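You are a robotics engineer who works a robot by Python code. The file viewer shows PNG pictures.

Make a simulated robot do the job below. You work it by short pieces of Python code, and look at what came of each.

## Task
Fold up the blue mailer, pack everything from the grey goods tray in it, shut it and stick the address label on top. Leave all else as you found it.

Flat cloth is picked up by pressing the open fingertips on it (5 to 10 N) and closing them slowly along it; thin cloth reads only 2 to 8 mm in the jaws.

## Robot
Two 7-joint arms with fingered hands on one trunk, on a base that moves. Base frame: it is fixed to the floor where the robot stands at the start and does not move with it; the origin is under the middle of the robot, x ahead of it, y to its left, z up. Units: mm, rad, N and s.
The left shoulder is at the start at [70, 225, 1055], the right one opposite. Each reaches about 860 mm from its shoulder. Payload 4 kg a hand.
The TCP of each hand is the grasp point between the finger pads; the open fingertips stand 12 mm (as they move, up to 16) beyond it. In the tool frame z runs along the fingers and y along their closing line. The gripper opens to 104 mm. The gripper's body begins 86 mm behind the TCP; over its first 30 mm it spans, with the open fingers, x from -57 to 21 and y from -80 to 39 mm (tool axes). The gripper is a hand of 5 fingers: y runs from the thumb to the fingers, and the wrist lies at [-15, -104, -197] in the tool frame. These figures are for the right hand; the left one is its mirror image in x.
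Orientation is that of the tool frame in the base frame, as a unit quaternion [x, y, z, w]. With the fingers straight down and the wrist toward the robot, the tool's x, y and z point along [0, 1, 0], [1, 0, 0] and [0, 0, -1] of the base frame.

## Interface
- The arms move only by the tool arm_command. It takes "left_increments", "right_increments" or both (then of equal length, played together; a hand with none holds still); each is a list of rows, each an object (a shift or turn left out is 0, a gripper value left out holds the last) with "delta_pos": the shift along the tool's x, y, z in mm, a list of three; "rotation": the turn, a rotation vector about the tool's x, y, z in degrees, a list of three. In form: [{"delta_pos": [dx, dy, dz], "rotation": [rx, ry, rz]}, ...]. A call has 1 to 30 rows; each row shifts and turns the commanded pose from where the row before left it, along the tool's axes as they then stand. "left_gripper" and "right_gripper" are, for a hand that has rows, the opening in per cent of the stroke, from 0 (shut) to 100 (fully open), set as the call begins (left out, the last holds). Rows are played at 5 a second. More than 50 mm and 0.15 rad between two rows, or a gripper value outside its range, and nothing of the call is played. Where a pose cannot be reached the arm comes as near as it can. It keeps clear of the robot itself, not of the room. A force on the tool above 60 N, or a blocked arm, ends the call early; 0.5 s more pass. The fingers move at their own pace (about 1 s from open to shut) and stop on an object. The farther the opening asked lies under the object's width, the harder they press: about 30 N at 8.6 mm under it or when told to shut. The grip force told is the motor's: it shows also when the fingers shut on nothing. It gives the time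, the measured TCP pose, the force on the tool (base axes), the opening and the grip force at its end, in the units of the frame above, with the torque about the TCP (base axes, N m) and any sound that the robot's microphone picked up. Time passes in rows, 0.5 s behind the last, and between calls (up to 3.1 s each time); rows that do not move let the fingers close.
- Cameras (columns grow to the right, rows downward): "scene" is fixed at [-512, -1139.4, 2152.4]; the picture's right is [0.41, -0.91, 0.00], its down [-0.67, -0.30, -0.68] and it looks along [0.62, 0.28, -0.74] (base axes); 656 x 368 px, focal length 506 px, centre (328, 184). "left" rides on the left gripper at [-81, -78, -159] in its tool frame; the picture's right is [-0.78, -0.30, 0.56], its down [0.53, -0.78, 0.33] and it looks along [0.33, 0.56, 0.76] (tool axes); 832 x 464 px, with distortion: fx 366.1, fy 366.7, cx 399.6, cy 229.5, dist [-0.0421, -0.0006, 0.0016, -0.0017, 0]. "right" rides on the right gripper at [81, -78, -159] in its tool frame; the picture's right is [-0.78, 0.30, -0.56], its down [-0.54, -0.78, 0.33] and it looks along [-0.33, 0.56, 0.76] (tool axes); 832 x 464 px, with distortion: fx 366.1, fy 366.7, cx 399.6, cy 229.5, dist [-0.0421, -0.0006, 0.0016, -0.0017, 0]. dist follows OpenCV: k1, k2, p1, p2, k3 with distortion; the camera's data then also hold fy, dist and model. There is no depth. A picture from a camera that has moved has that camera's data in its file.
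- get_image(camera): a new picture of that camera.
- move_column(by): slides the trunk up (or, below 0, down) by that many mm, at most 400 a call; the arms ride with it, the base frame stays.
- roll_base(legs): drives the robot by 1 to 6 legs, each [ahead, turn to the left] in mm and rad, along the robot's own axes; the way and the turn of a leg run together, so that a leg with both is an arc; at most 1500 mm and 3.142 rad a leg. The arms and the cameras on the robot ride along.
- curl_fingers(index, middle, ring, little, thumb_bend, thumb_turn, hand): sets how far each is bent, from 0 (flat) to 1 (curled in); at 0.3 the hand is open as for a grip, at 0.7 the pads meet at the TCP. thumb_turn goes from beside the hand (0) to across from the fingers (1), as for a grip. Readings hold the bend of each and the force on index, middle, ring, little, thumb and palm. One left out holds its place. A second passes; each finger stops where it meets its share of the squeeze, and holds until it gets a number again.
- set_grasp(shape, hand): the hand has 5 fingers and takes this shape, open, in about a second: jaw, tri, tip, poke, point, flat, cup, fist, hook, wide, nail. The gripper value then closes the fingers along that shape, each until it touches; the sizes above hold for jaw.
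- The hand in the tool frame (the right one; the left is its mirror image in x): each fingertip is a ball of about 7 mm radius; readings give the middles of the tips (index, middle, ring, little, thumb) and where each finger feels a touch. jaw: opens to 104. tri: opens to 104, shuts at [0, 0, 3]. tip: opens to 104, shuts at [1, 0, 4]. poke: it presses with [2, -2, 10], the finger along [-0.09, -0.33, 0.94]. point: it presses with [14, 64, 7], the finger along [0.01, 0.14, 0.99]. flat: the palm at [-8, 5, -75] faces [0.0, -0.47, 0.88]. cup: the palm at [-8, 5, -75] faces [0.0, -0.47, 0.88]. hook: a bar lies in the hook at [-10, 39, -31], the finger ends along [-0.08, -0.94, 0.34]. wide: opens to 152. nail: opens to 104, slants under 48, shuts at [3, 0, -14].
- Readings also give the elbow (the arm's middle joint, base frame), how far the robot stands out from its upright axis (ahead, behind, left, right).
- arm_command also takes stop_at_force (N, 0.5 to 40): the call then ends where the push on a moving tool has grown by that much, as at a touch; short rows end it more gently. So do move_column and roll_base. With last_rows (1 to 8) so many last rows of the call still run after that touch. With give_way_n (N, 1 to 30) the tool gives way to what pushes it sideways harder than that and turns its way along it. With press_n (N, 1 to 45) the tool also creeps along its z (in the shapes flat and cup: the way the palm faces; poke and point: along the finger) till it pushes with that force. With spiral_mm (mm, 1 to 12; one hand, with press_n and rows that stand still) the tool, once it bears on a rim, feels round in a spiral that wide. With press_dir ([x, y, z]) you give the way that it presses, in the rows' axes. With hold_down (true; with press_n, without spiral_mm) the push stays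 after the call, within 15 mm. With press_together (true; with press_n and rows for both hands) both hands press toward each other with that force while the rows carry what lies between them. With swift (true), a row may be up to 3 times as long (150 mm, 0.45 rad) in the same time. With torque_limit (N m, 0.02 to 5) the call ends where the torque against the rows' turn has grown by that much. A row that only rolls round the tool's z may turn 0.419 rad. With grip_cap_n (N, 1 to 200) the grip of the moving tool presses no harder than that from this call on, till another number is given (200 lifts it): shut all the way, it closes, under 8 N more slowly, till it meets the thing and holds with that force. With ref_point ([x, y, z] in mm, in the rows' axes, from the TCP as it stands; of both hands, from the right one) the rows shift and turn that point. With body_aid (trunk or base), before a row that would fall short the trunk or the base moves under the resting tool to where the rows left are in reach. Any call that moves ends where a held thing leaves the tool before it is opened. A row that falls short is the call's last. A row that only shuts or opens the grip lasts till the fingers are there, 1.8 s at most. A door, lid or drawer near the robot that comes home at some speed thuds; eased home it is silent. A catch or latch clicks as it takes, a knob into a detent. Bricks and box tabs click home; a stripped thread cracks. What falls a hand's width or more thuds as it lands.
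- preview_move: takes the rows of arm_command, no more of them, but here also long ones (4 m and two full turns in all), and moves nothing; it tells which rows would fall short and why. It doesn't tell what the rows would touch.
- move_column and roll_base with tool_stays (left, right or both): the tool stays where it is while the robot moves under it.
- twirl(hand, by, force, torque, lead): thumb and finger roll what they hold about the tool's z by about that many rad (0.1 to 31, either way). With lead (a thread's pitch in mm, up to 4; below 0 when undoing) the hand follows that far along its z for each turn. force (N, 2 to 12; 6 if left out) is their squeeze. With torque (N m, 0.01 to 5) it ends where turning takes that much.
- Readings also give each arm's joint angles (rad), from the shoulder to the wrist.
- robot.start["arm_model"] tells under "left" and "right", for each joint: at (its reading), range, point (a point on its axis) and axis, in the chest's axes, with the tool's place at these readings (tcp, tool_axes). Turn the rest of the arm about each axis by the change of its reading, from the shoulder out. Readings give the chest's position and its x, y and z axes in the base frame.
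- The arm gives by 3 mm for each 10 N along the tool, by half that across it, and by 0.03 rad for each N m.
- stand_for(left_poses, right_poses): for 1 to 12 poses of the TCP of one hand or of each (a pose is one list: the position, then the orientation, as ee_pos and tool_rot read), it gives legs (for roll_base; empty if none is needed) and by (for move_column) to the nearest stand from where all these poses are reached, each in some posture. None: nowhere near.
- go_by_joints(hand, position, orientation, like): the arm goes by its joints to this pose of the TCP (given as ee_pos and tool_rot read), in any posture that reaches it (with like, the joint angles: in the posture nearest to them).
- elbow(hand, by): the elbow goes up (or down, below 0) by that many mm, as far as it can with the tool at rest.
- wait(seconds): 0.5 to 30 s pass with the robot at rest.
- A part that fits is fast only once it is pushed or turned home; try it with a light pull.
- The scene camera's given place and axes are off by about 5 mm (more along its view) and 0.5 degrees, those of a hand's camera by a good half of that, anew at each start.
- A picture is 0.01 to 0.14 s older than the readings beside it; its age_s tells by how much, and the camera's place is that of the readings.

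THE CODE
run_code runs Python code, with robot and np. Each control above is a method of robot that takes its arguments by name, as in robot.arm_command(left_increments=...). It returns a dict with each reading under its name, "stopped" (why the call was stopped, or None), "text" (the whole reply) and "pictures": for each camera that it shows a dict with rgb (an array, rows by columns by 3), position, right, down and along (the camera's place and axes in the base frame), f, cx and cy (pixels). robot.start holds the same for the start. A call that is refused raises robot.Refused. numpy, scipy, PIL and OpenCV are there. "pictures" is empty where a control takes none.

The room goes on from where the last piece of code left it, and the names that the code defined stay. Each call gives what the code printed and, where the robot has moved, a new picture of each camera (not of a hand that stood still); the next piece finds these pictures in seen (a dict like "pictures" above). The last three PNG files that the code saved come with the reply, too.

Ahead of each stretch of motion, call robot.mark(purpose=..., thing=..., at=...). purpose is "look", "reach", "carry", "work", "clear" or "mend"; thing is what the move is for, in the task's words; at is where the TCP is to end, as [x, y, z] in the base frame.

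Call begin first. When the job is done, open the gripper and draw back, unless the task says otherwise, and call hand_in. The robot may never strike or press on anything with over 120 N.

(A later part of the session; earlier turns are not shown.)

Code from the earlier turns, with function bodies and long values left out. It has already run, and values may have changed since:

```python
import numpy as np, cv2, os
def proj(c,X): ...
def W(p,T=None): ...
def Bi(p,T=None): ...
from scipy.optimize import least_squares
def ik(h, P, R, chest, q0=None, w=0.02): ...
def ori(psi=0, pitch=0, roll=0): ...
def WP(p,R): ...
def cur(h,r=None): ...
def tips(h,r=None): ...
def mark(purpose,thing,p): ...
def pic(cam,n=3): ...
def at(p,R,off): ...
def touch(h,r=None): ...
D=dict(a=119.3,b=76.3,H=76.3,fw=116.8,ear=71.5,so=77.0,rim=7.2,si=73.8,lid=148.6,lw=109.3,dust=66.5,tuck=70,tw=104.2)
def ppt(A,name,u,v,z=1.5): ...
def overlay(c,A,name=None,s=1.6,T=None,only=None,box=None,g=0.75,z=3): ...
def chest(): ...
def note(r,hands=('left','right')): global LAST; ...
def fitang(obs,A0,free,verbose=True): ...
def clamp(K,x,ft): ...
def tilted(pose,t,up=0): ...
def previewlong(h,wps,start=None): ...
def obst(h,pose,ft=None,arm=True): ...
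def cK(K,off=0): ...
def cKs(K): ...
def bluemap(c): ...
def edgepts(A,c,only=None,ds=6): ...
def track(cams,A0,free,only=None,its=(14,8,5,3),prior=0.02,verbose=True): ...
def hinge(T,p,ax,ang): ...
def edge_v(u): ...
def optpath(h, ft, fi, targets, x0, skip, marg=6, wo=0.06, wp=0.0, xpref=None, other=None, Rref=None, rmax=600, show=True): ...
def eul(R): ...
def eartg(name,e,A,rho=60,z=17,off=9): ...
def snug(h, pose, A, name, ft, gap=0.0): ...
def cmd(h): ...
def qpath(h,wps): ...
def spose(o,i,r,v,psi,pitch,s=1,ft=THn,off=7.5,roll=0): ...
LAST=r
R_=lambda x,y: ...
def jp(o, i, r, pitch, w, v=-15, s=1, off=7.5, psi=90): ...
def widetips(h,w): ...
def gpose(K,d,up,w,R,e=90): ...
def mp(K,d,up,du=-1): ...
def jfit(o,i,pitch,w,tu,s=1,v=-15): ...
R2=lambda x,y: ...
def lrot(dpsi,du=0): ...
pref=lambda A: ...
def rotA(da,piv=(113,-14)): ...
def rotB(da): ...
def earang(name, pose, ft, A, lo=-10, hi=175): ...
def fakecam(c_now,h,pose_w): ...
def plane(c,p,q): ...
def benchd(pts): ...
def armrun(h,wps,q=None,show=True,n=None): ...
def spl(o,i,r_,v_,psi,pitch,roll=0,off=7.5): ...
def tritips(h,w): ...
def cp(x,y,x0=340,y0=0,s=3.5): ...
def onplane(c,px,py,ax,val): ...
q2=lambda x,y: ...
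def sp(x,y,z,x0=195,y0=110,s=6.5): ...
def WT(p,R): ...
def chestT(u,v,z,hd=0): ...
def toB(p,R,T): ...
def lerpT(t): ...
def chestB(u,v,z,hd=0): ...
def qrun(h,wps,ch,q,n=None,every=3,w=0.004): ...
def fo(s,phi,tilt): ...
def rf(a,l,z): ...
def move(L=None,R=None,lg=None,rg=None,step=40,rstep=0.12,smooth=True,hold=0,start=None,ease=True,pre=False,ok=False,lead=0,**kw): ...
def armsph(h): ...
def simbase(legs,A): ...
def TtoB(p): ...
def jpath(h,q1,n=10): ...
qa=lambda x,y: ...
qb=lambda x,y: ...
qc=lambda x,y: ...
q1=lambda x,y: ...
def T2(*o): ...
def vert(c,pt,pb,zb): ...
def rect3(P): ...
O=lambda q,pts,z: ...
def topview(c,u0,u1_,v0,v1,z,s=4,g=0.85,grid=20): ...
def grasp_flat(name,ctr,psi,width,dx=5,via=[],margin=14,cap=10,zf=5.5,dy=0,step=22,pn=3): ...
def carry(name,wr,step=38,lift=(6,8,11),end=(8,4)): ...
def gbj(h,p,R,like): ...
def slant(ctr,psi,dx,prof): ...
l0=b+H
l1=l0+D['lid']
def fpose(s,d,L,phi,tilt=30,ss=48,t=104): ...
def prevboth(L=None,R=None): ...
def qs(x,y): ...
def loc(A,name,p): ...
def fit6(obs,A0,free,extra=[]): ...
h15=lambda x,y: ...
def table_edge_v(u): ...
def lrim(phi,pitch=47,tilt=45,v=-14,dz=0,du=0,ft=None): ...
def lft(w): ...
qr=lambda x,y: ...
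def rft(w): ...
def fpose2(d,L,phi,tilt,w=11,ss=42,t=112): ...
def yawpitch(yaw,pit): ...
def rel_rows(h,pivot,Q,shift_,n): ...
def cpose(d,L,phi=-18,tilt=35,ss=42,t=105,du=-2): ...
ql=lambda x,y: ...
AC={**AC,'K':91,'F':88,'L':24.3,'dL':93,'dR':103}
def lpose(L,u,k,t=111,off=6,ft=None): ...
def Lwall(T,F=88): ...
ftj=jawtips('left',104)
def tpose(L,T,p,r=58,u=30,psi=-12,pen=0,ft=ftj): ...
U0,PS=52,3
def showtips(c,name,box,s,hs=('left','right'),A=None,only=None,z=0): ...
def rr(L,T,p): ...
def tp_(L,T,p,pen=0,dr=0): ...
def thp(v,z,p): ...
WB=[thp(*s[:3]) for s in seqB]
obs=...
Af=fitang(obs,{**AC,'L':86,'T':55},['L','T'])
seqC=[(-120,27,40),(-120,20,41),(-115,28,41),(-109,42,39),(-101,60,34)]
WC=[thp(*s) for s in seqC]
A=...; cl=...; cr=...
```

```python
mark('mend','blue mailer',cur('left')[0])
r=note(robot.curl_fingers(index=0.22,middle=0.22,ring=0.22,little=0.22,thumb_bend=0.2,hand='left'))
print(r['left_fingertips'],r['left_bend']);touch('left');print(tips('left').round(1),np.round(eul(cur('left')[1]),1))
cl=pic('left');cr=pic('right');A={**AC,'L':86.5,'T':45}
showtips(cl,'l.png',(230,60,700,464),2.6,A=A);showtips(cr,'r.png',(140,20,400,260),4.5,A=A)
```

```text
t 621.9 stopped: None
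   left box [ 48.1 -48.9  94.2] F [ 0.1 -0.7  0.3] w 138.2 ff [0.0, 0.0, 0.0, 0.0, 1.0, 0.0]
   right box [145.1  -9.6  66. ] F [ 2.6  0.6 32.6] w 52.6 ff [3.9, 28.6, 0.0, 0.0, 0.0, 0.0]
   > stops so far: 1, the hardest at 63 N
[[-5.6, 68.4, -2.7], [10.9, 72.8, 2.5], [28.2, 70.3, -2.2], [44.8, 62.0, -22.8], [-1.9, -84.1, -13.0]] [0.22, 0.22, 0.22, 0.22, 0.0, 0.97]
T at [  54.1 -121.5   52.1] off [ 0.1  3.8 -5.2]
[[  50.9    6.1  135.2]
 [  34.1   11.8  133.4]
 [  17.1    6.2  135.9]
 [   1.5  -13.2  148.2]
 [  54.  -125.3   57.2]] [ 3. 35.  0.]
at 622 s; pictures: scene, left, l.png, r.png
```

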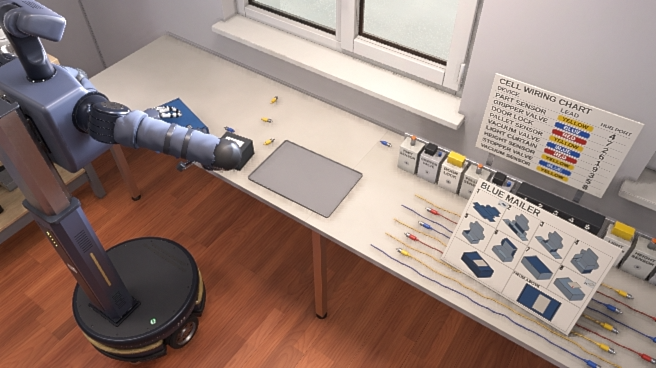

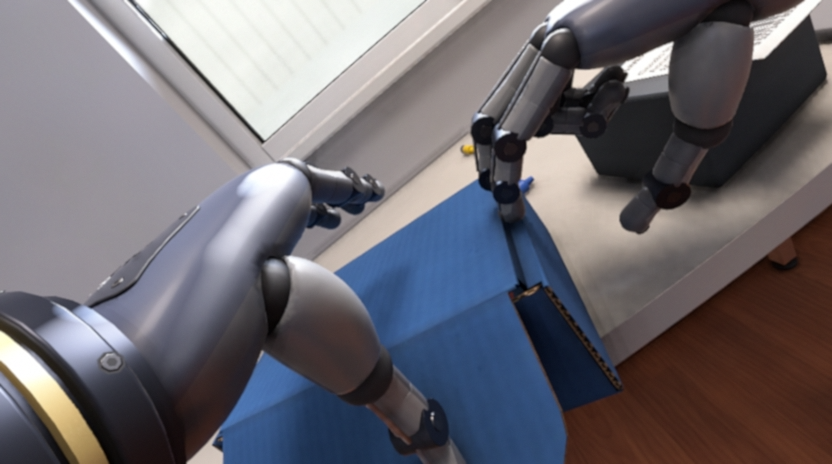

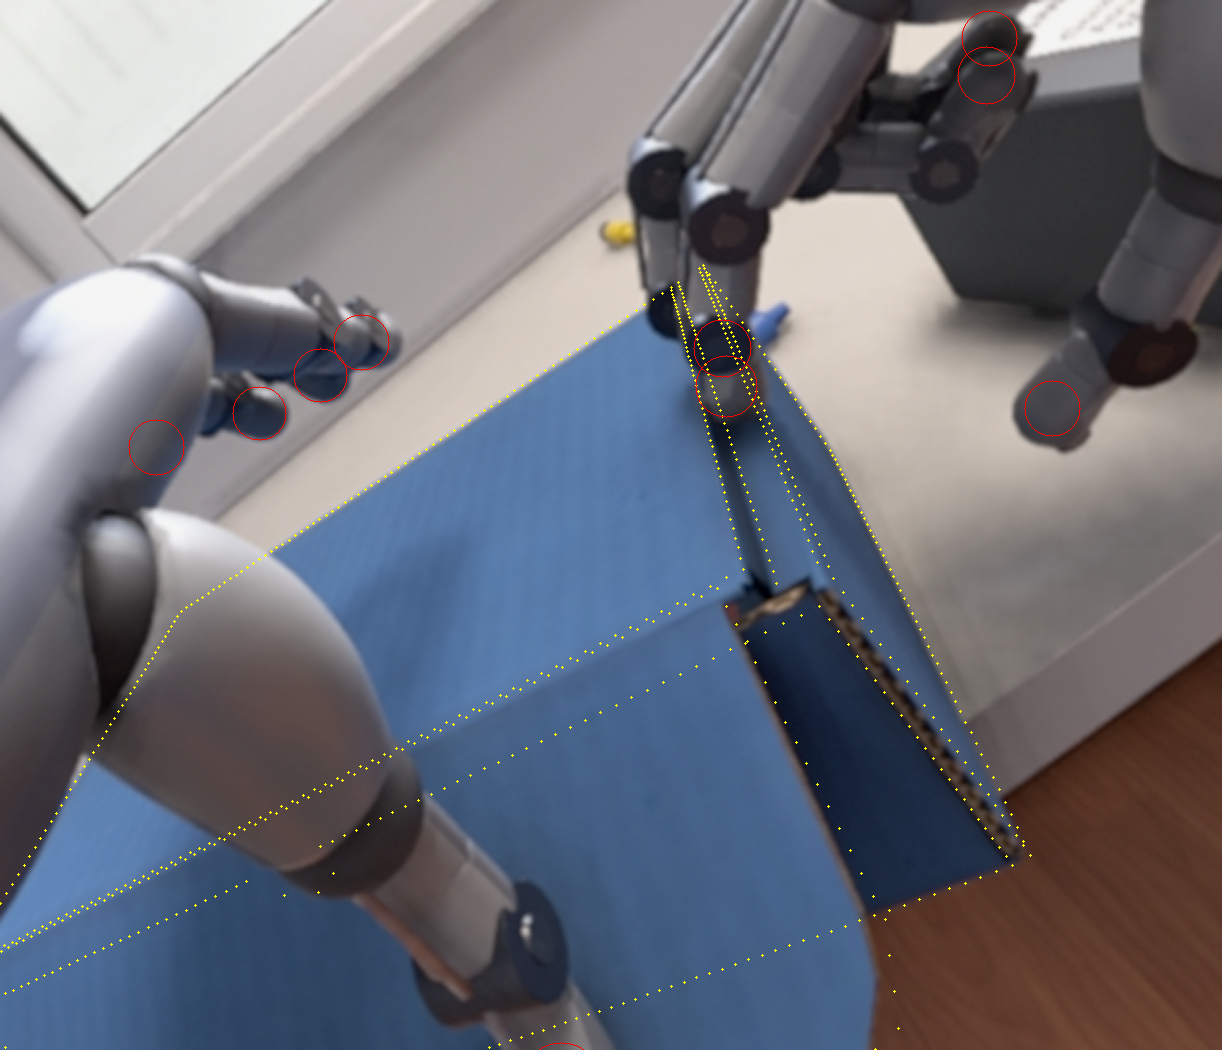

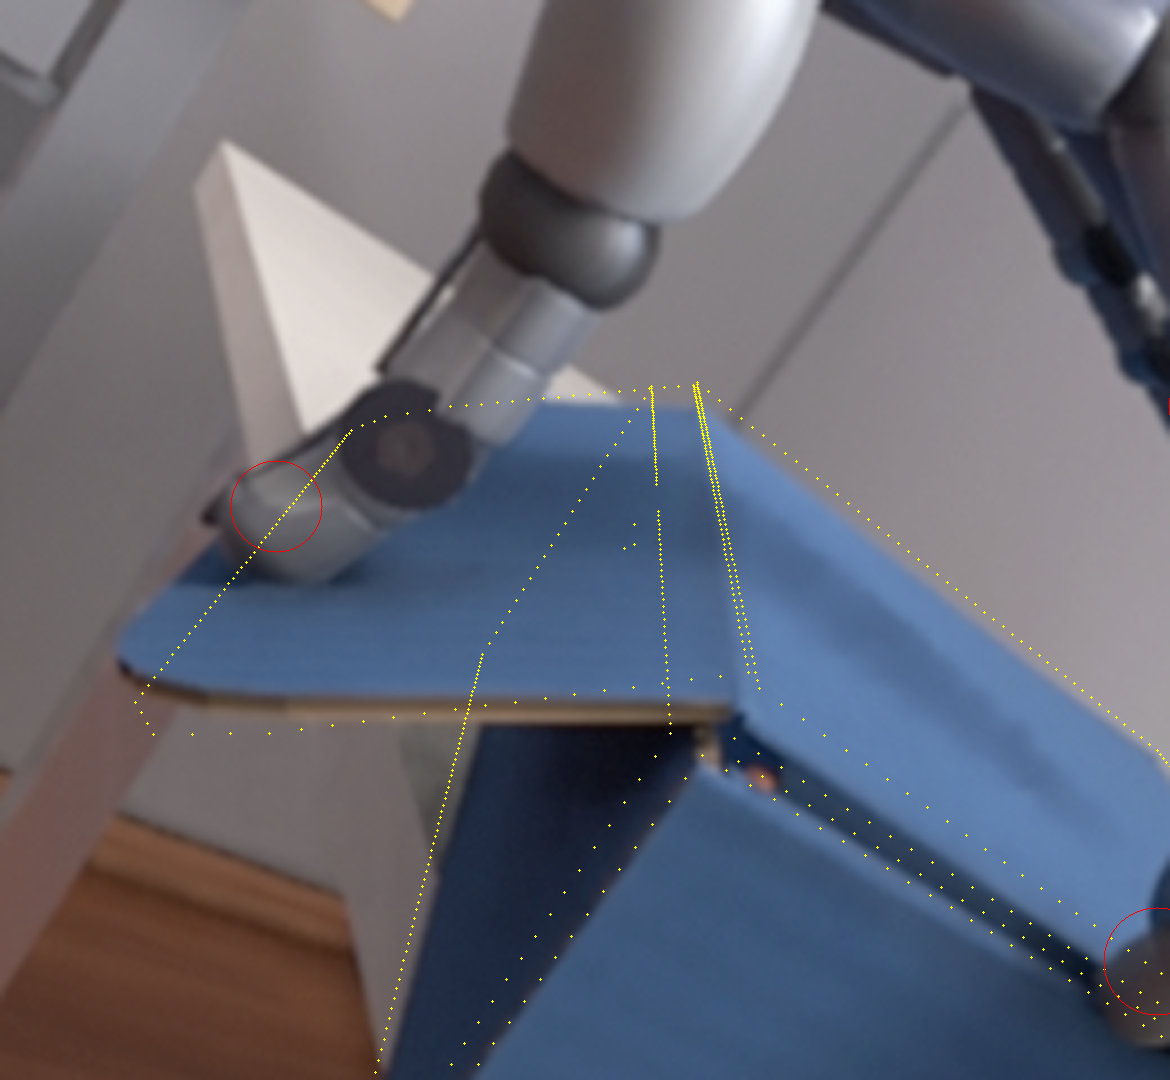

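```python
r=note(robot.curl_fingers(thumb_bend=0.26,hand='left'))
print(r['left_fingertips'],r['left_bend']);touch('left');print(tips('left').round(1),np.round(eul(cur('left')[1]),1))
cr=pic('right');A={**AC,'L':88,'T':45}
showtips(cr,'r.png',(140,20,400,260),4.5,A=A)
```

```text
t 622.8 stopped: None
   left box [ 48.1 -49.   94.3] F [ 0.8 -2.1  0.8] w 132.8 ff [0.1, 0.0, 0.0, 0.0, 1.6, 0.0]
   right box [145.1  -9.6  66. ] F [ 2.3  1.3 32. ] w 52.6 ff [3.9, 28.5, 0.0, 0.0, 0.0, 0.1]
   > stops so far: 1, the hardest at 63 N
[[-5.6, 68.4, -2.7], [10.9, 72.8, 2.5], [28.2, 70.3, -2.2], [44.8, 62.0, -22.8], [-1.3, -78.6, -7.7]] [0.22, 0.22, 0.22, 0.22, 0.0, 1.0]
T at [  53.2 -114.6   51.5] off [ 0.1  3.5 -4.7]
[[  50.7    6.1  135.2]
 [  33.9   11.7  133.4]
 [  16.9    6.1  135.9]
 [   1.3  -13.3  148.2]
 [  53.1 -118.    56.2]] [ 3. 34. -0.]
at 623 s; pictures: scene, left, r.png
```

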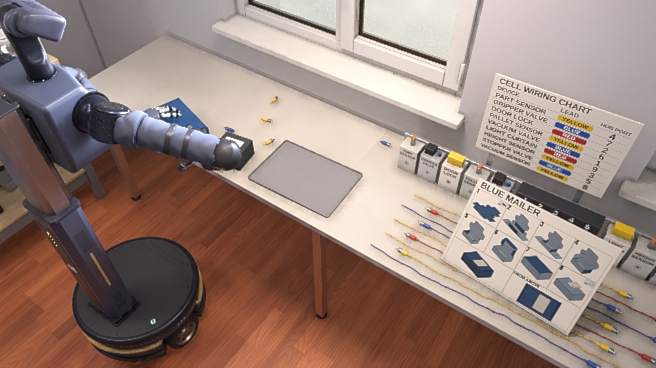

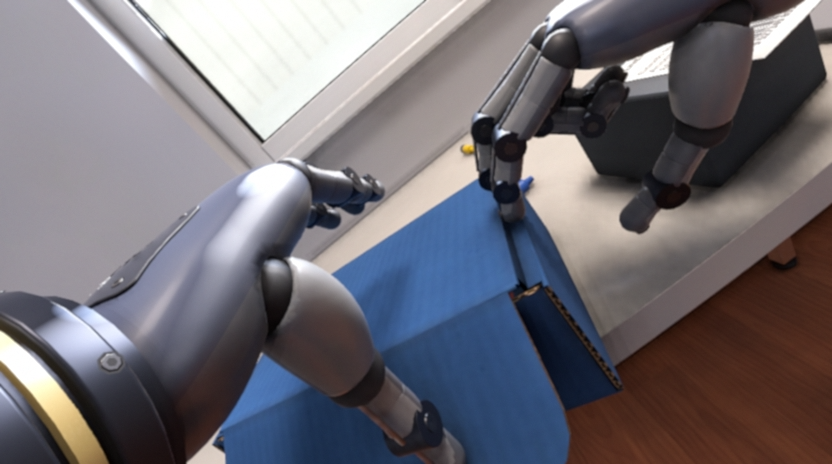

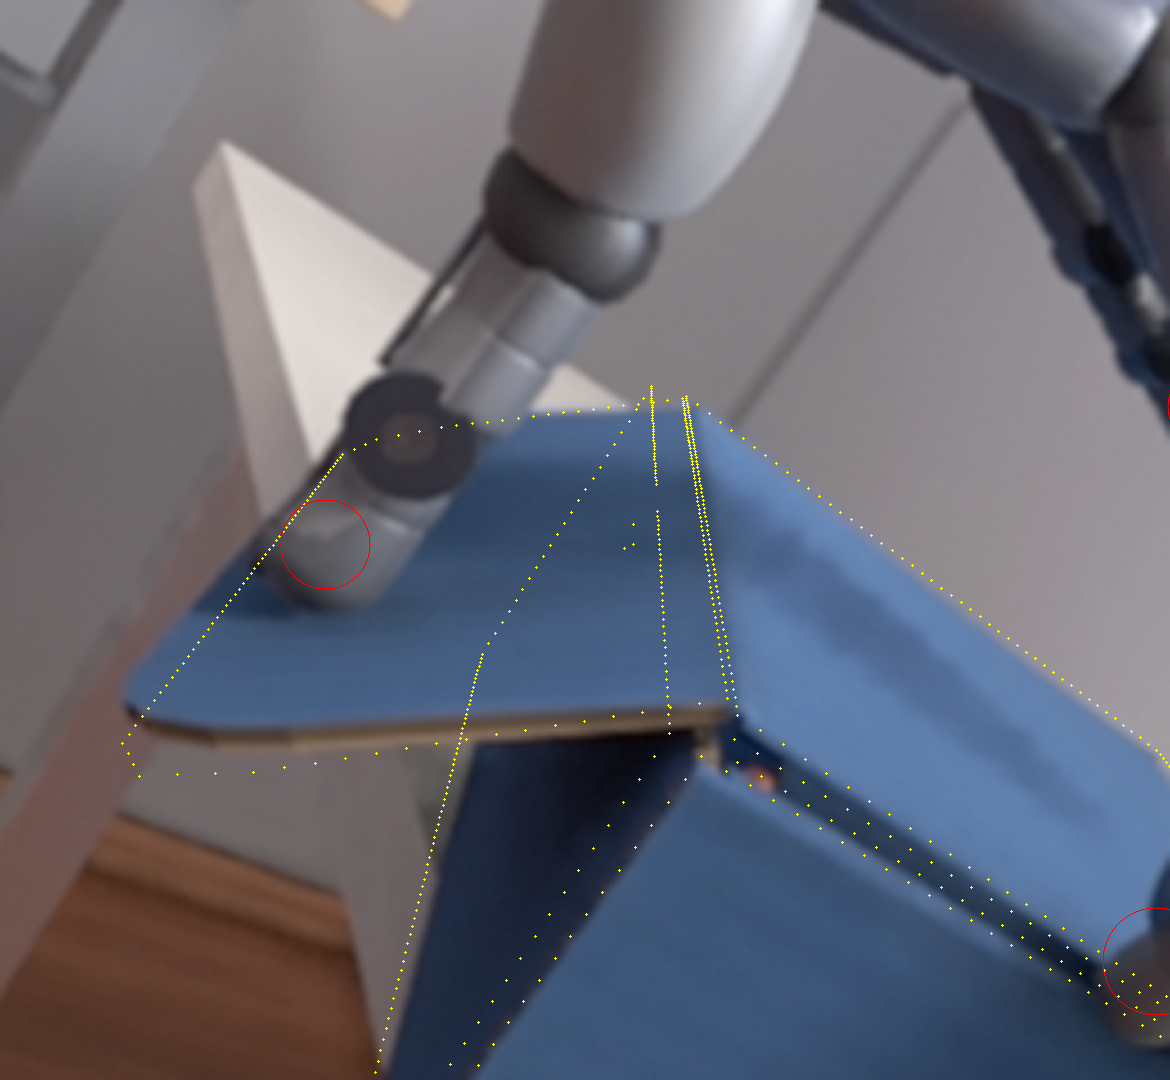

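```python
for n,a in (('tip end',(290,600)),('pad tip',(385,580)),('pad mid',(420,535)),('pad IP',(470,465)),('pad prox',(545,385)),('pad MCP',(590,320)),('thenar',(700,210)),('thenar2',(800,60))):
    print(n,np.round(onplane(cr,*cp(*a,140,20,4.5),0,52),1))
fts=np.array(LAST['left_fingertips'],float);fts[4]=[-1,-78,-7.5]
def thp(v,z,p): return at((U0,v,z),ori(PS,p,0),fts[4])
seqD=[(-126,47,38),(-130,34,44),(-129,22,47),(-118,25,48),(-108,38,48),(-100,56,47),(-92,76,45),(-86,93,43)]
WD=[thp(*s) for s in seqD];q=np.array(LAST['left_joint angles'])
for s,w in zip(seqD,WD):
    q,e1,e2,pts=ik('left',*WP(*w),chest(),q,w=0.004)
    print(s,w[0].round(),'idx',(fts@w[1].T+w[0])[0].round(),q.round(2),'wr',Bi(pts[5]).round())
move(L=WD,step=10,rstep=0.06,pre=True)
```

```text
tip end [  52.  -118.    46.4]
pad tip [  52.  -109.6   55.8]
pad mid [  52.  -109.1   63.9]
pad IP [  52.  -108.7   75.8]
pad prox [  52.  -106.5   90.6]
pad MCP [  52.  -106.4  101.2]
thenar [  52.  -102.9  121.5]
thenar2 [  52.  -103.3  144.4]
(-126, 47, 38) [ 48. -60.  89.] idx [ 50.  -8. 133.] [ 0.54  0.49 -1.71  2.16 -0.83 -1.48  1.52] wr [  43. -264.  180.]
(-130, 34, 44) [ 48. -69.  83.] idx [ 51. -21. 132.] [ 0.29  0.51 -1.54  2.1  -1.1  -1.3   1.5 ] wr [  44. -281.  152.]
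(-129, 22, 47) [ 48. -70.  74.] idx [ 51. -26. 126.] [ 0.11  0.5  -1.38  2.04 -1.26 -1.15  1.52] wr [  44. -286.  132.]
(-118, 25, 48) [ 48. -60.  78.] idx [ 51. -16. 131.] [ 0.01  0.46 -1.24  2.03 -1.3  -1.03  1.49] wr [  44. -277.  132.]
(-108, 38, 48) [ 48. -50.  91.] idx [ 51.  -6. 144.] [-0.05  0.41 -1.14  2.06 -1.28 -0.95  1.4 ] wr [  44. -267.  145.]
(-100, 56, 47) [ 48. -41. 108.] idx [ 51.   3. 160.] [-0.05  0.38 -1.09  2.1  -1.19 -0.93  1.29] wr [  44. -257.  166.]
(-92, 76, 45) [ 48. -32. 126.] idx [ 51.  15. 176.] [-0.02  0.36 -1.07  2.15 -1.06 -0.96  1.15] wr [  44. -245.  192.]
(-86, 93, 43) [ 48. -24. 141.] idx [ 51.  24. 189.] [ 0.01  0.33 -1.05  2.19 -0.94 -1.01  1.04] wr [  44. -235.  214.]
13 rows: ['every row is in reach']
at 623 s; pictures: scene
```

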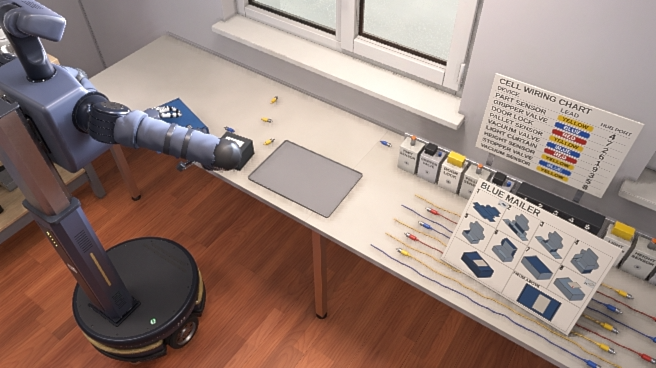

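```python
mark('work','blue mailer',WD[2][0])
r=move(L=WD[:3],step=6,rstep=0.05,stop_at_force=12,ok=True)
touch('left');print(tips('left').round(1))
cl=pic('left');cr=pic('right');A={**AC,'L':87,'T':47}
showtips(cr,'r.png',(110,40,400,290),4.2,A=A)
```

```text
t 624.5 stopped: None
   left box [ 47.5 -70.3  74.7] F [-0.4 -2.5  0.6] w 132.6 ff [0.1, 0.0, 0.1, 0.0, 1.1, 0.0]
   right box [144.8  -9.9  66. ] F [ 0.5 -0.5 32. ] w 52.6 ff [3.9, 28.4, 0.0, 0.0, 0.1, 0.0]
   > stops so far: 1, the hardest at 63 N
T at [  51.  -124.8   34.3] off [ 0.9  4.6 11.5]
[[  50.9  -25.4  126.6]
 [  34.1  -19.5  126.3]
 [  17.1  -25.5  127.8]
 [   1.6  -47.1  135.8]
 [  50.1 -129.4   22.8]]
at 625 s; pictures: scene, left, r.png
```

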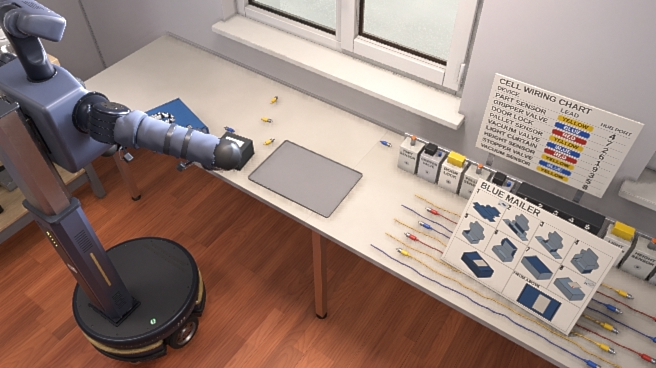

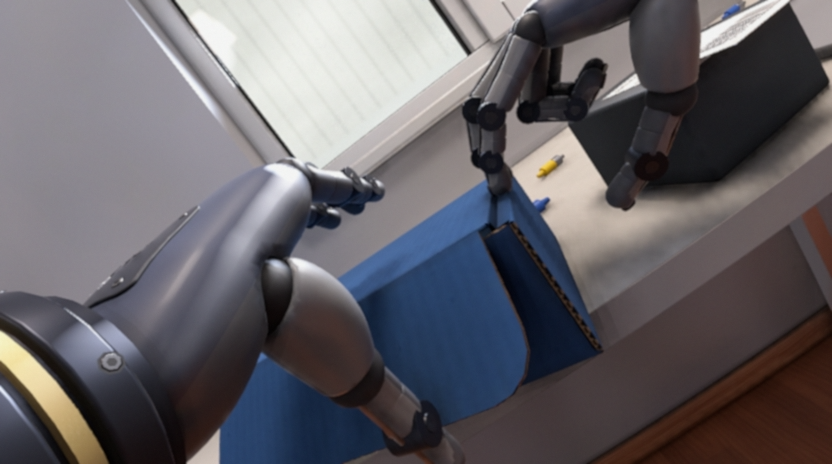

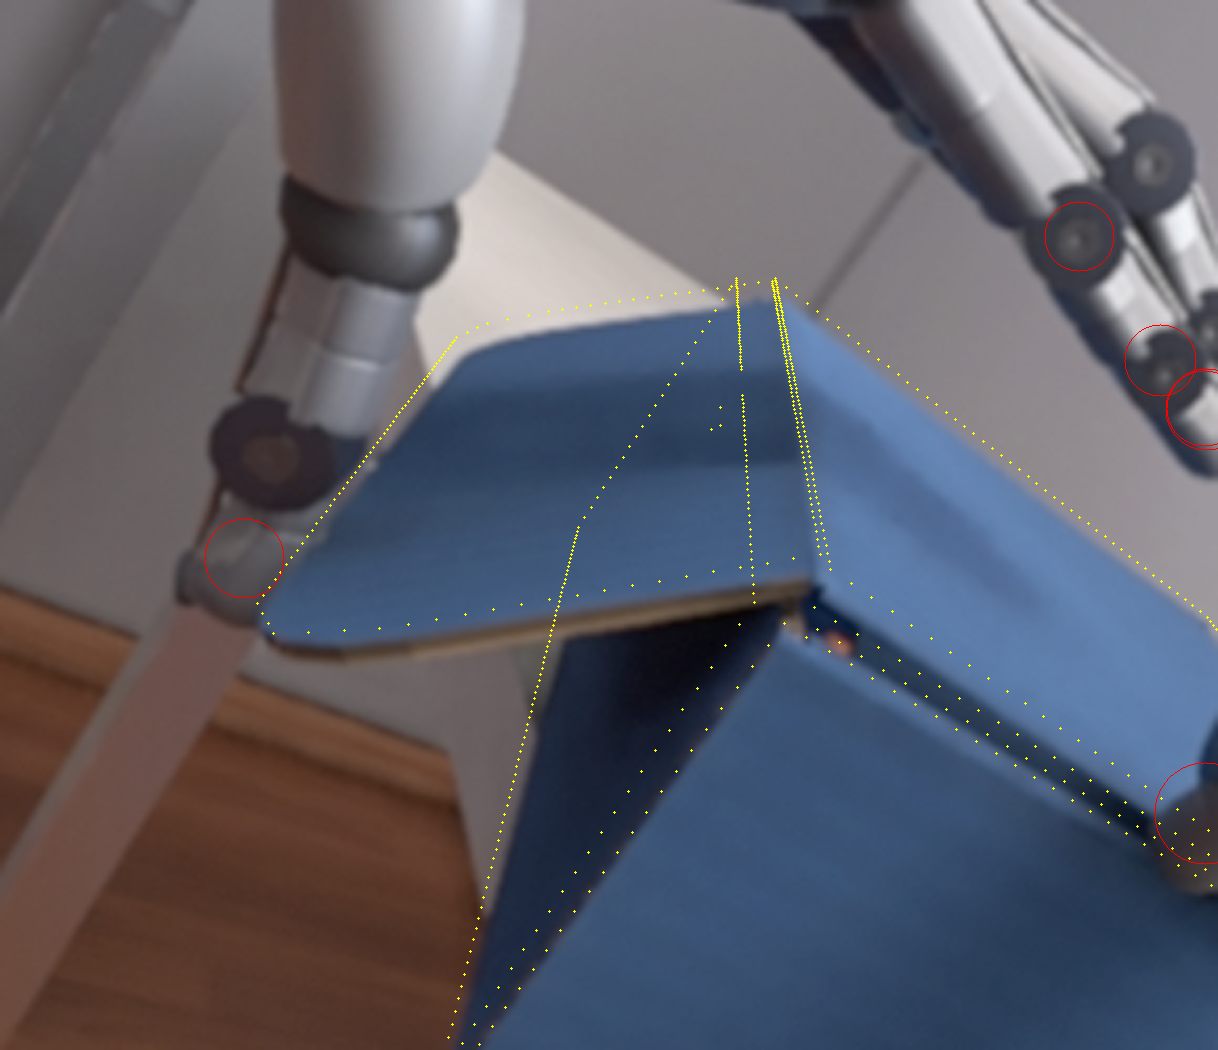

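```python
seqD2=[(-119,26,48),(-109,39,48),(-101,57,47),(-94,77,46),(-88,94,44)]
WD2=[thp(*s) for s in seqD2]
mark('work','blue mailer',WD2[-1][0])
r=move(L=WD2,step=6,rstep=0.05,stop_at_force=12,ok=True)
touch('left');touch('right');print(tips('left').round(1))
cl=pic('left');cr=pic('right');A={**AC,'L':54,'T':95}
showtips(cl,'l.png',(230,0,700,464),2.4,A=A);showtips(cr,'r.png',(160,0,520,340),3.4,A=A)
```

```text
t 628.3 stopped: None
   left box [ 47.6 -30.7 143.9] F [-1.3 -4.3 -0.4] w 132.5 ff [0.0, 0.0, 0.0, 0.0, 3.7, 0.1]
   right box [145.2 -10.1  65.9] F [ 1.9 -0.4 32.2] w 52.6 ff [3.6, 29.7, 0.1, 0.1, 0.0, 0.0]
   > stops so far: 1, the hardest at 63 N
T at [ 50.6 -87.7 105.4] off [ 0.3  5.6 10.1]
I at [115.7 -13.8  79.4] off [-1.5 -0.3 -6.2]
M at [113.3   1.   79.6] off [-4.8 -2.3 -7.2]
[[ 50.8  17.  193.3]
 [ 34.   22.9 192.5]
 [ 16.9  17.1 194.1]
 [  1.3  -4.  203.1]
 [ 50.3 -93.3  95.3]]
at 628 s; pictures: scene, left, l.png, r.png
```

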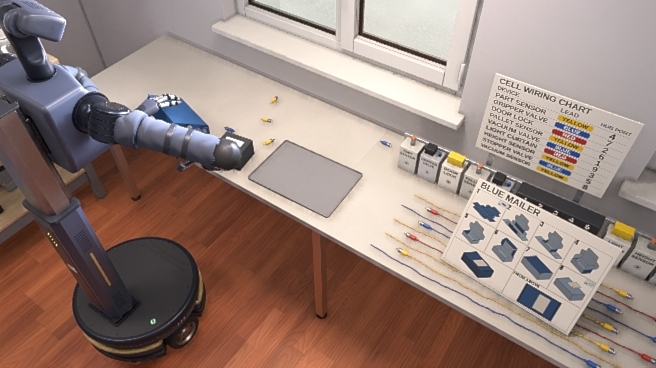

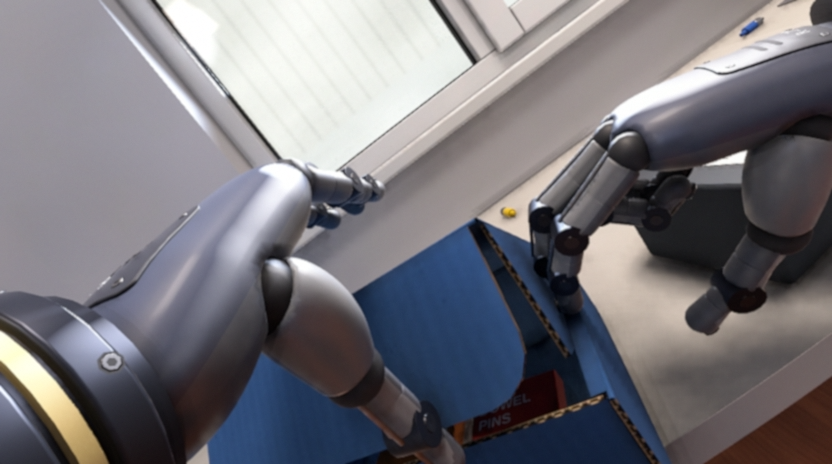

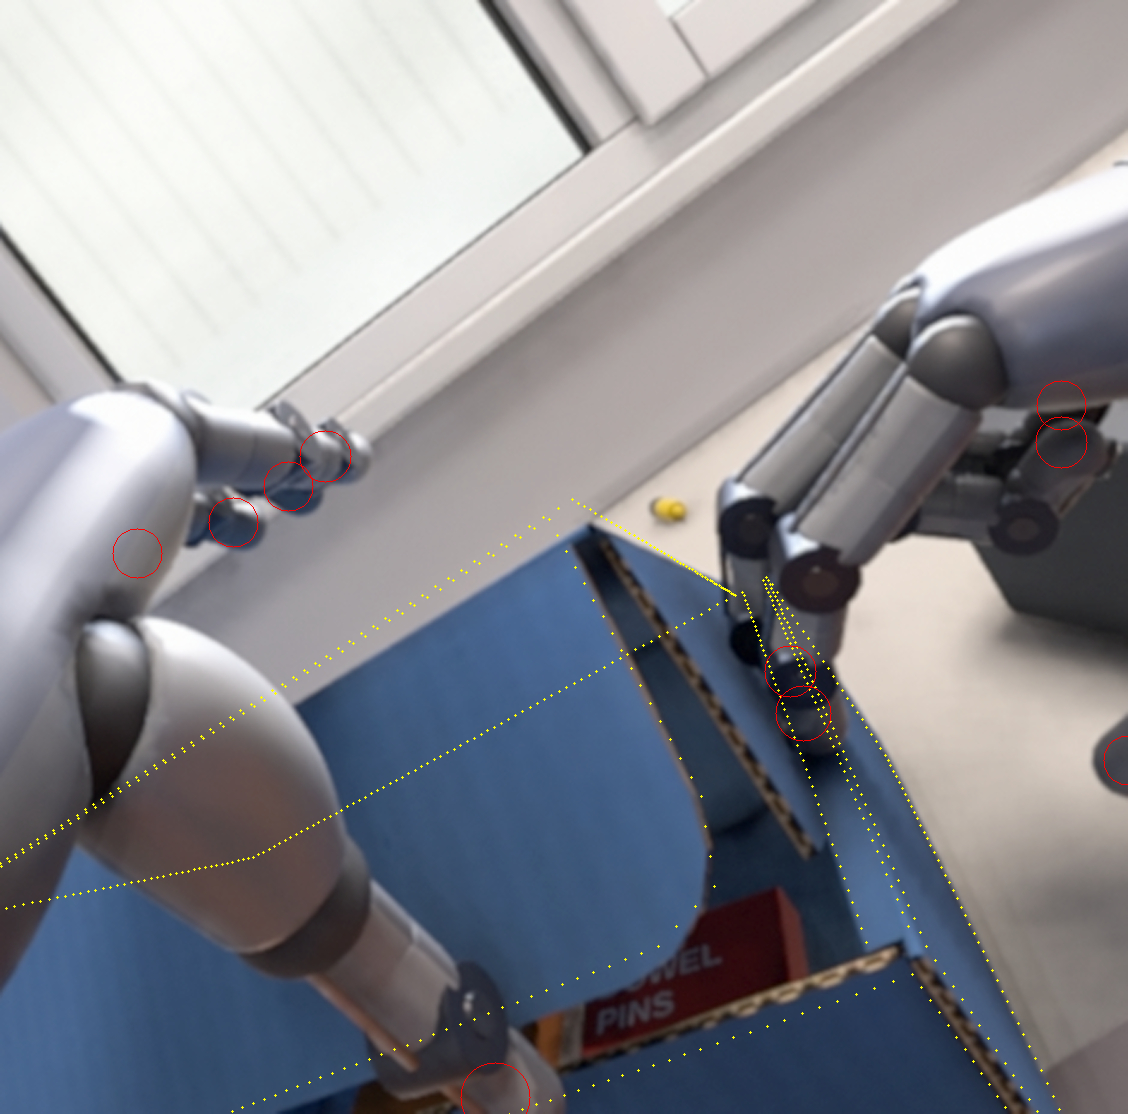

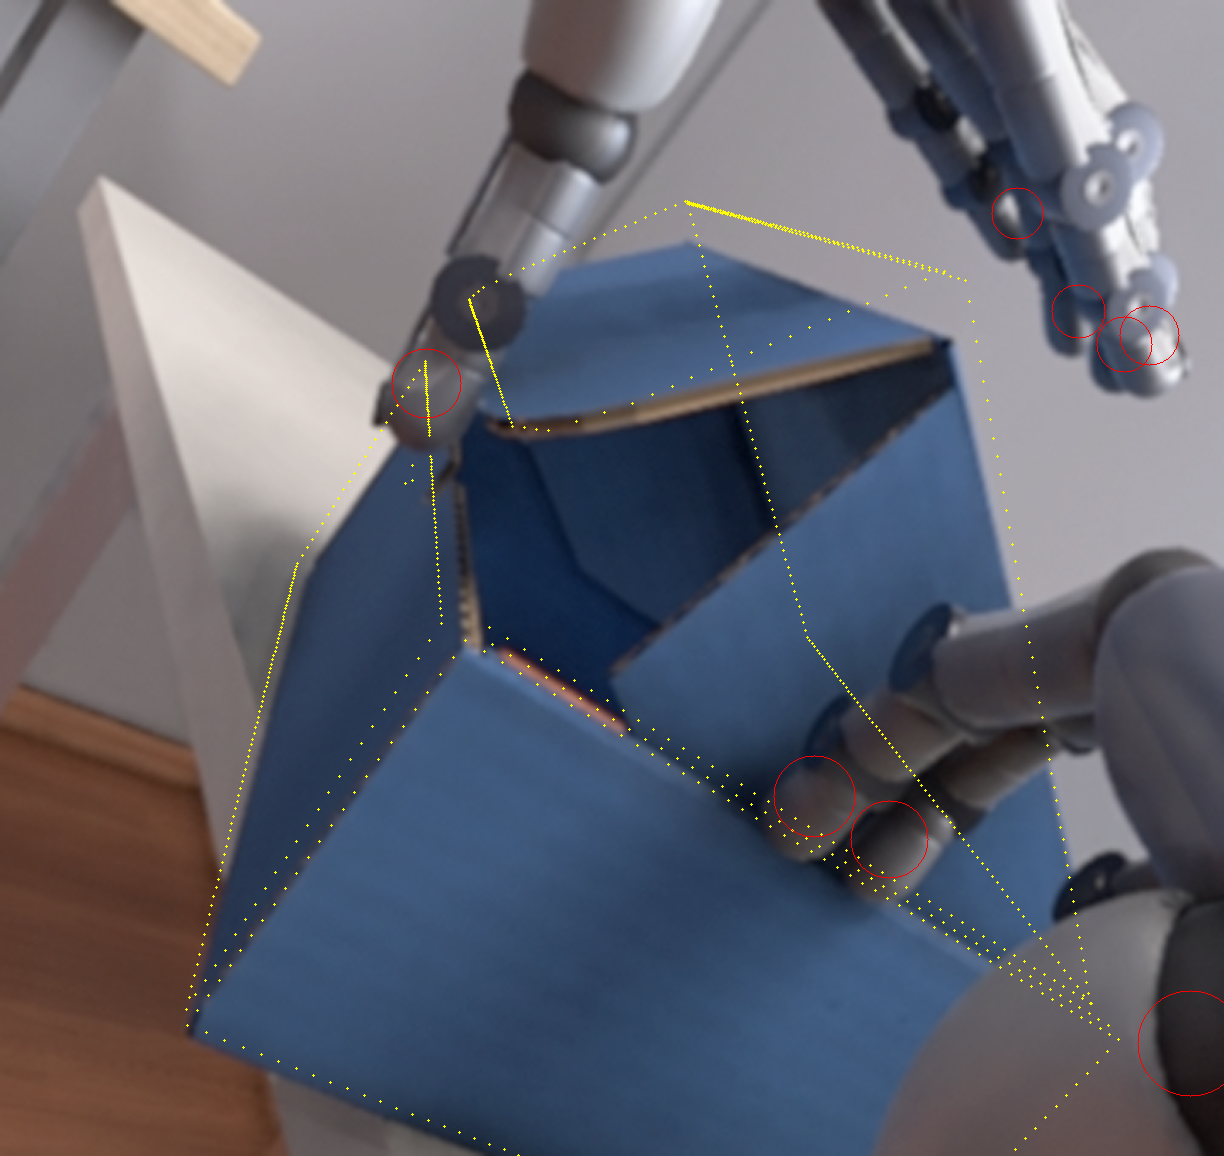

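```python
fy=-D['b']-D['H']
obs=[(cr,('T',104.2,l1,0),cp(933,338,160,0,3.4)),(cr,('T',-104.2,l1,0),cp(690,242,160,0,3.4)),(cr,('T',99.2,l1+65,0),cp(497,422,160,0,3.4)),(cl,('T',104.2,l1,0),cp(570,541,230,0,2.4)),
(cr,('F',116.8,fy,0),cp(468,645,160,0,3.4)),(cl,('F',116.8,fy,0),cp(900,960,230,0,2.4)),(cr,('F',10.5,fy,0),cp(452,482,160,0,3.4)),(cl,('T',86.2,l1+70,0),cp(640,978,230,0,2.4))]
Af=fitang(obs,{**AC,'L':56,'T':90,'F':91},['L','T','F','K'])
print('E',ppt(Af,'T',52,l1+70,0).round(1),'wall',ppt(Af,'F',52,fy,0).round(1),ppt(Af,'F',52,fy,3).round(1),'H1',ppt(Af,'T',52,l1,0).round(1),'H0',ppt(Af,'L',52,l0,1.5).round(1))
showtips(cr,'r.png',(230,40,470,240),5,A=Af,only=['L','T','F','dR']);showtips(cl,'l.png',(380,200,680,464),4,A=Af,only=['L','T','F','dR'])
for n,a in (('tip end',(420,452)),('pad tip',(470,415)),('pad mid',(490,365)),('pad IP',(528,300)),('pad prox',(570,240)),('pad MCP',(603,185)),('thenar',(660,105))):
    print(n,np.round(onplane(cr,*cp(*a,160,0,3.4),0,51),1))
print(LAST['left_fingertips'],cmd('left')[0],np.round(eul(cur('left')[1]),1),np.round(eul(cmd('left')[1]),1))
```

```text
{'L': 65.5, 'T': 78.9, 'F': 91.4, 'K': 83.2} res [ 0.2 -0.3 -2.2 -1.7  5.6 -4.9  2.5  1.5  0.3 -1.8  1.3 -3.6 -0.9 -4.2
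  7.1 -0.8]
E [ 52.  -89.7 103.3] wall [ 52.  -75.6  77.5] [ 52.  -72.6  77.4] H1 [ 52.  -42.5 155. ] H0 [52.  85.2 76.7]
tip end [ 51.  -87.5  84.3]
pad tip [ 51.  -84.   95.3]
pad mid [ 51.  -86.2 105. ]
pad IP [ 51.  -87.3 118.6]
pad prox [ 51.  -87.4 131.6]
pad MCP [ 51.  -88.2 142.6]
thenar [ 51.  -88.3 159.4]
[[-5.6, 68.4, -2.7], [10.9, 72.8, 2.5], [28.2, 70.3, -2.2], [44.8, 62.0, -22.8], [0.5, -78.8, -8.4]] [ 48.06019476 -28.75283819 143.56878509] [ 3. 44. -0.] [ 3. 44. -0.]
at 628 s; pictures: r.png, l.png
```

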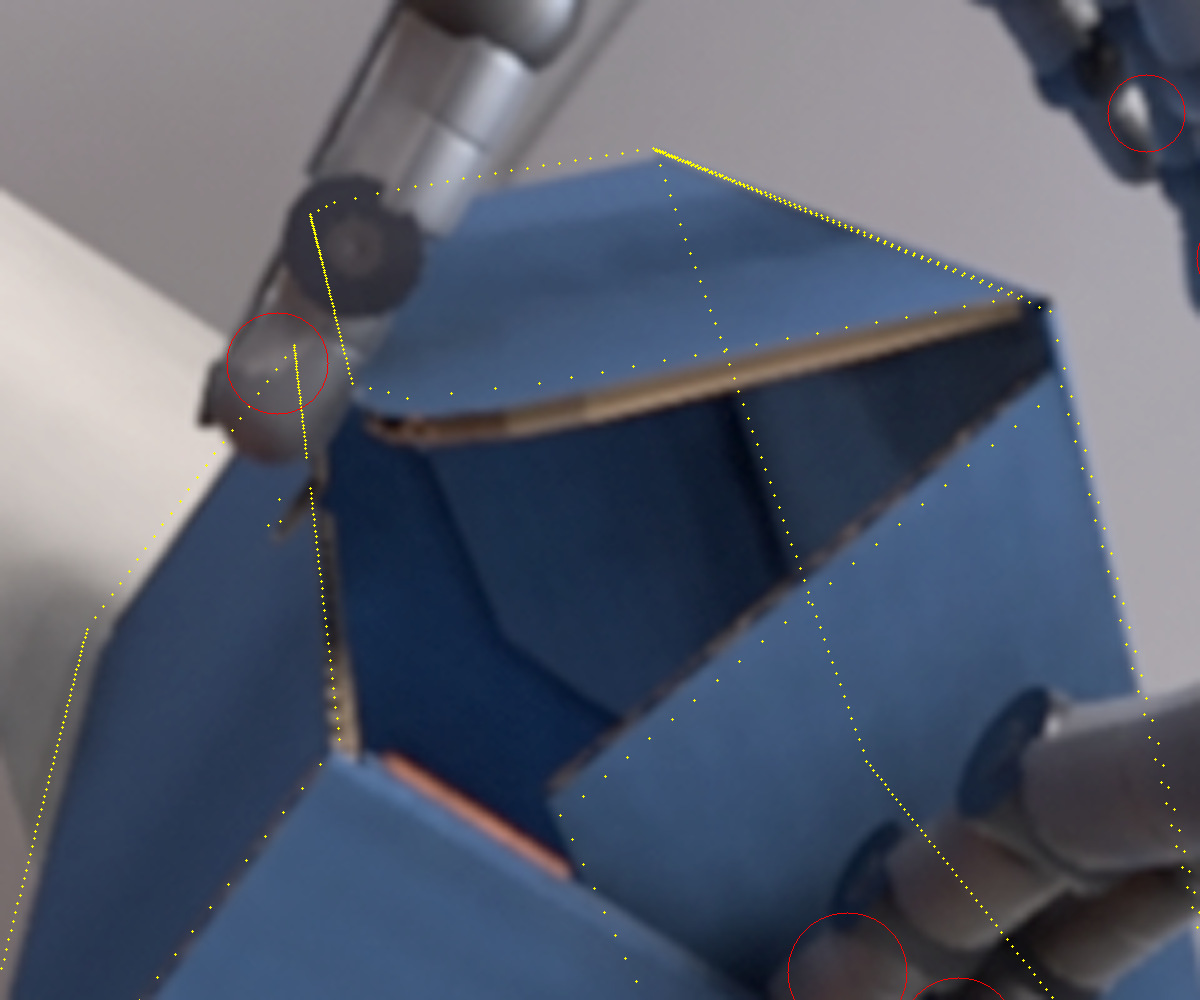

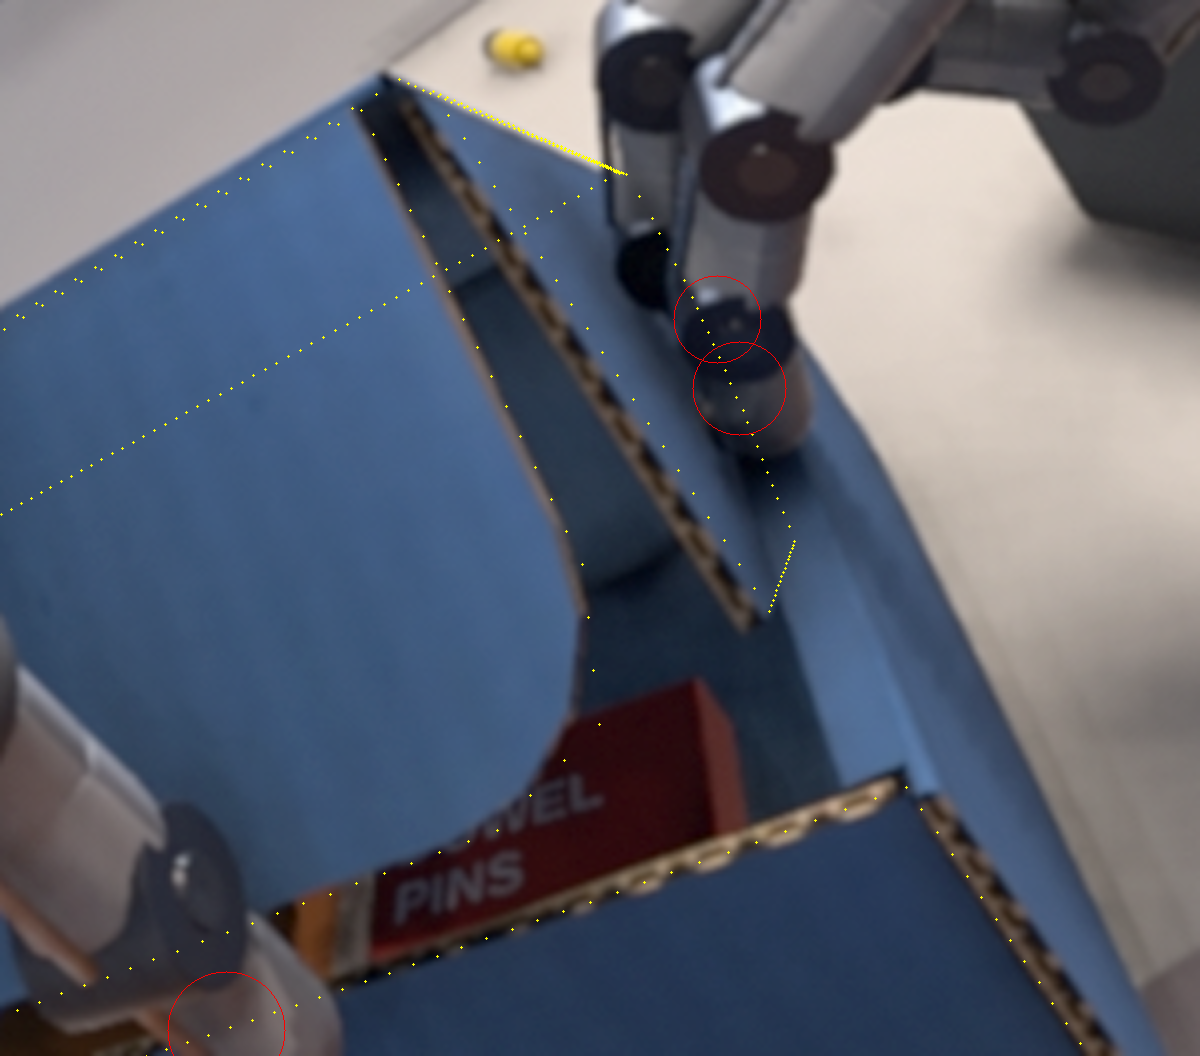

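```python
def fit2(obs,lines,A0,free):
    def f(x):
        A={**A0,**dict(zip(free,x))};o=[proj(c,W(ppt(A,*pt)))[0]-np.array(px) for c,pt,px in obs]
        for c,pa,pb,px in lines:
            Q=proj(c,W(np.linspace(ppt(A,*pa),ppt(A,*pb),40)));d=np.linalg.norm(Q-px,axis=1);i=min(max(d.argmin(),1),38);t=Q[i+1]-Q[i-1];t/=np.linalg.norm(t);e=np.array(px)-Q[i]
            o.append([e[0]*t[1]-e[1]*t[0]])
        return np.concatenate(o+[0.003*(np.array(x)-[A0.get(k,0) for k in free])])
    s=least_squares(f,[A0.get(k,0)+0.01 for k in free]);A={**A0,**dict(zip(free,np.round(s.x,1).tolist()))}
    print({k:A[k] for k in free},'res',s.fun[:-len(free)].round(1));return A
ed=(('L',110.3,l0,0),('L',110.3,l1,0))
lines=[(cr,*ed,cp(952,345,160,0,3.4)),(cr,*ed,cp(1013,608,160,0,3.4)),(cr,*ed,cp(1072,865,160,0,3.4)),(cl,*ed,cp(605,165,380,200,4)),(cl,*ed,cp(388,73,380,200,4)),
(cr,('T',104.2,l1,0),('T',104.2,l1+52,0),cp(700,385,230,40,5)),(cr,('T',104.2,l1,0),('T',104.2,l1+52,0),cp(900,328,230,40,5)),(cl,('T',-86,l1+70,0),('T',86,l1+70,0),cp(380,868,380,200,4))]
lines[5]=(cr,('T',104.2,l1,0),('T',104.2,l1+52,0),cp(700,372,230,40,5))
Af=fit2([obs[i] for i in (0,1,3,4,5,6)],lines,{**AC,'L':56,'T':90,'F':91},['L','T','F','K'])
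print('E',ppt(Af,'T',52,l1+70,0).round(1),'wall',ppt(Af,'F',52,fy,0).round(1),ppt(Af,'F',52,fy,3).round(1),'H1',ppt(Af,'T',52,l1,0).round(1),'H0',ppt(Af,'L',52,l0,1.5).round(1))
showtips(cr,'r.png',(200,40,520,340),3.8,A=Af,only=['L','T','F','dR','K','oR'])
cs=pic('scene');overlay(cs,Af,'s.png',s=10,only=['L','T','K','oR'],box=(130,70,240,170),z=0)
```

```text
{'L': 65.4, 'T': 82.1, 'F': 91.4, 'K': 83.2} res [ 0.2 -0.3 -2.2 -1.7  2.5  1.5  0.3 -1.8  1.3 -3.6 -0.9 -4.2  0.9  2.
  2.8  0.7  1.9 -0.2  0.6  0.6]
E [ 52.  -86.8 101. ] wall [ 52.  -75.6  77.5] [ 52.  -72.6  77.4] H1 [ 52.  -42.4 155.1] H0 [52.  85.2 76.7]
at 628 s; pictures: r.png, s.png
```

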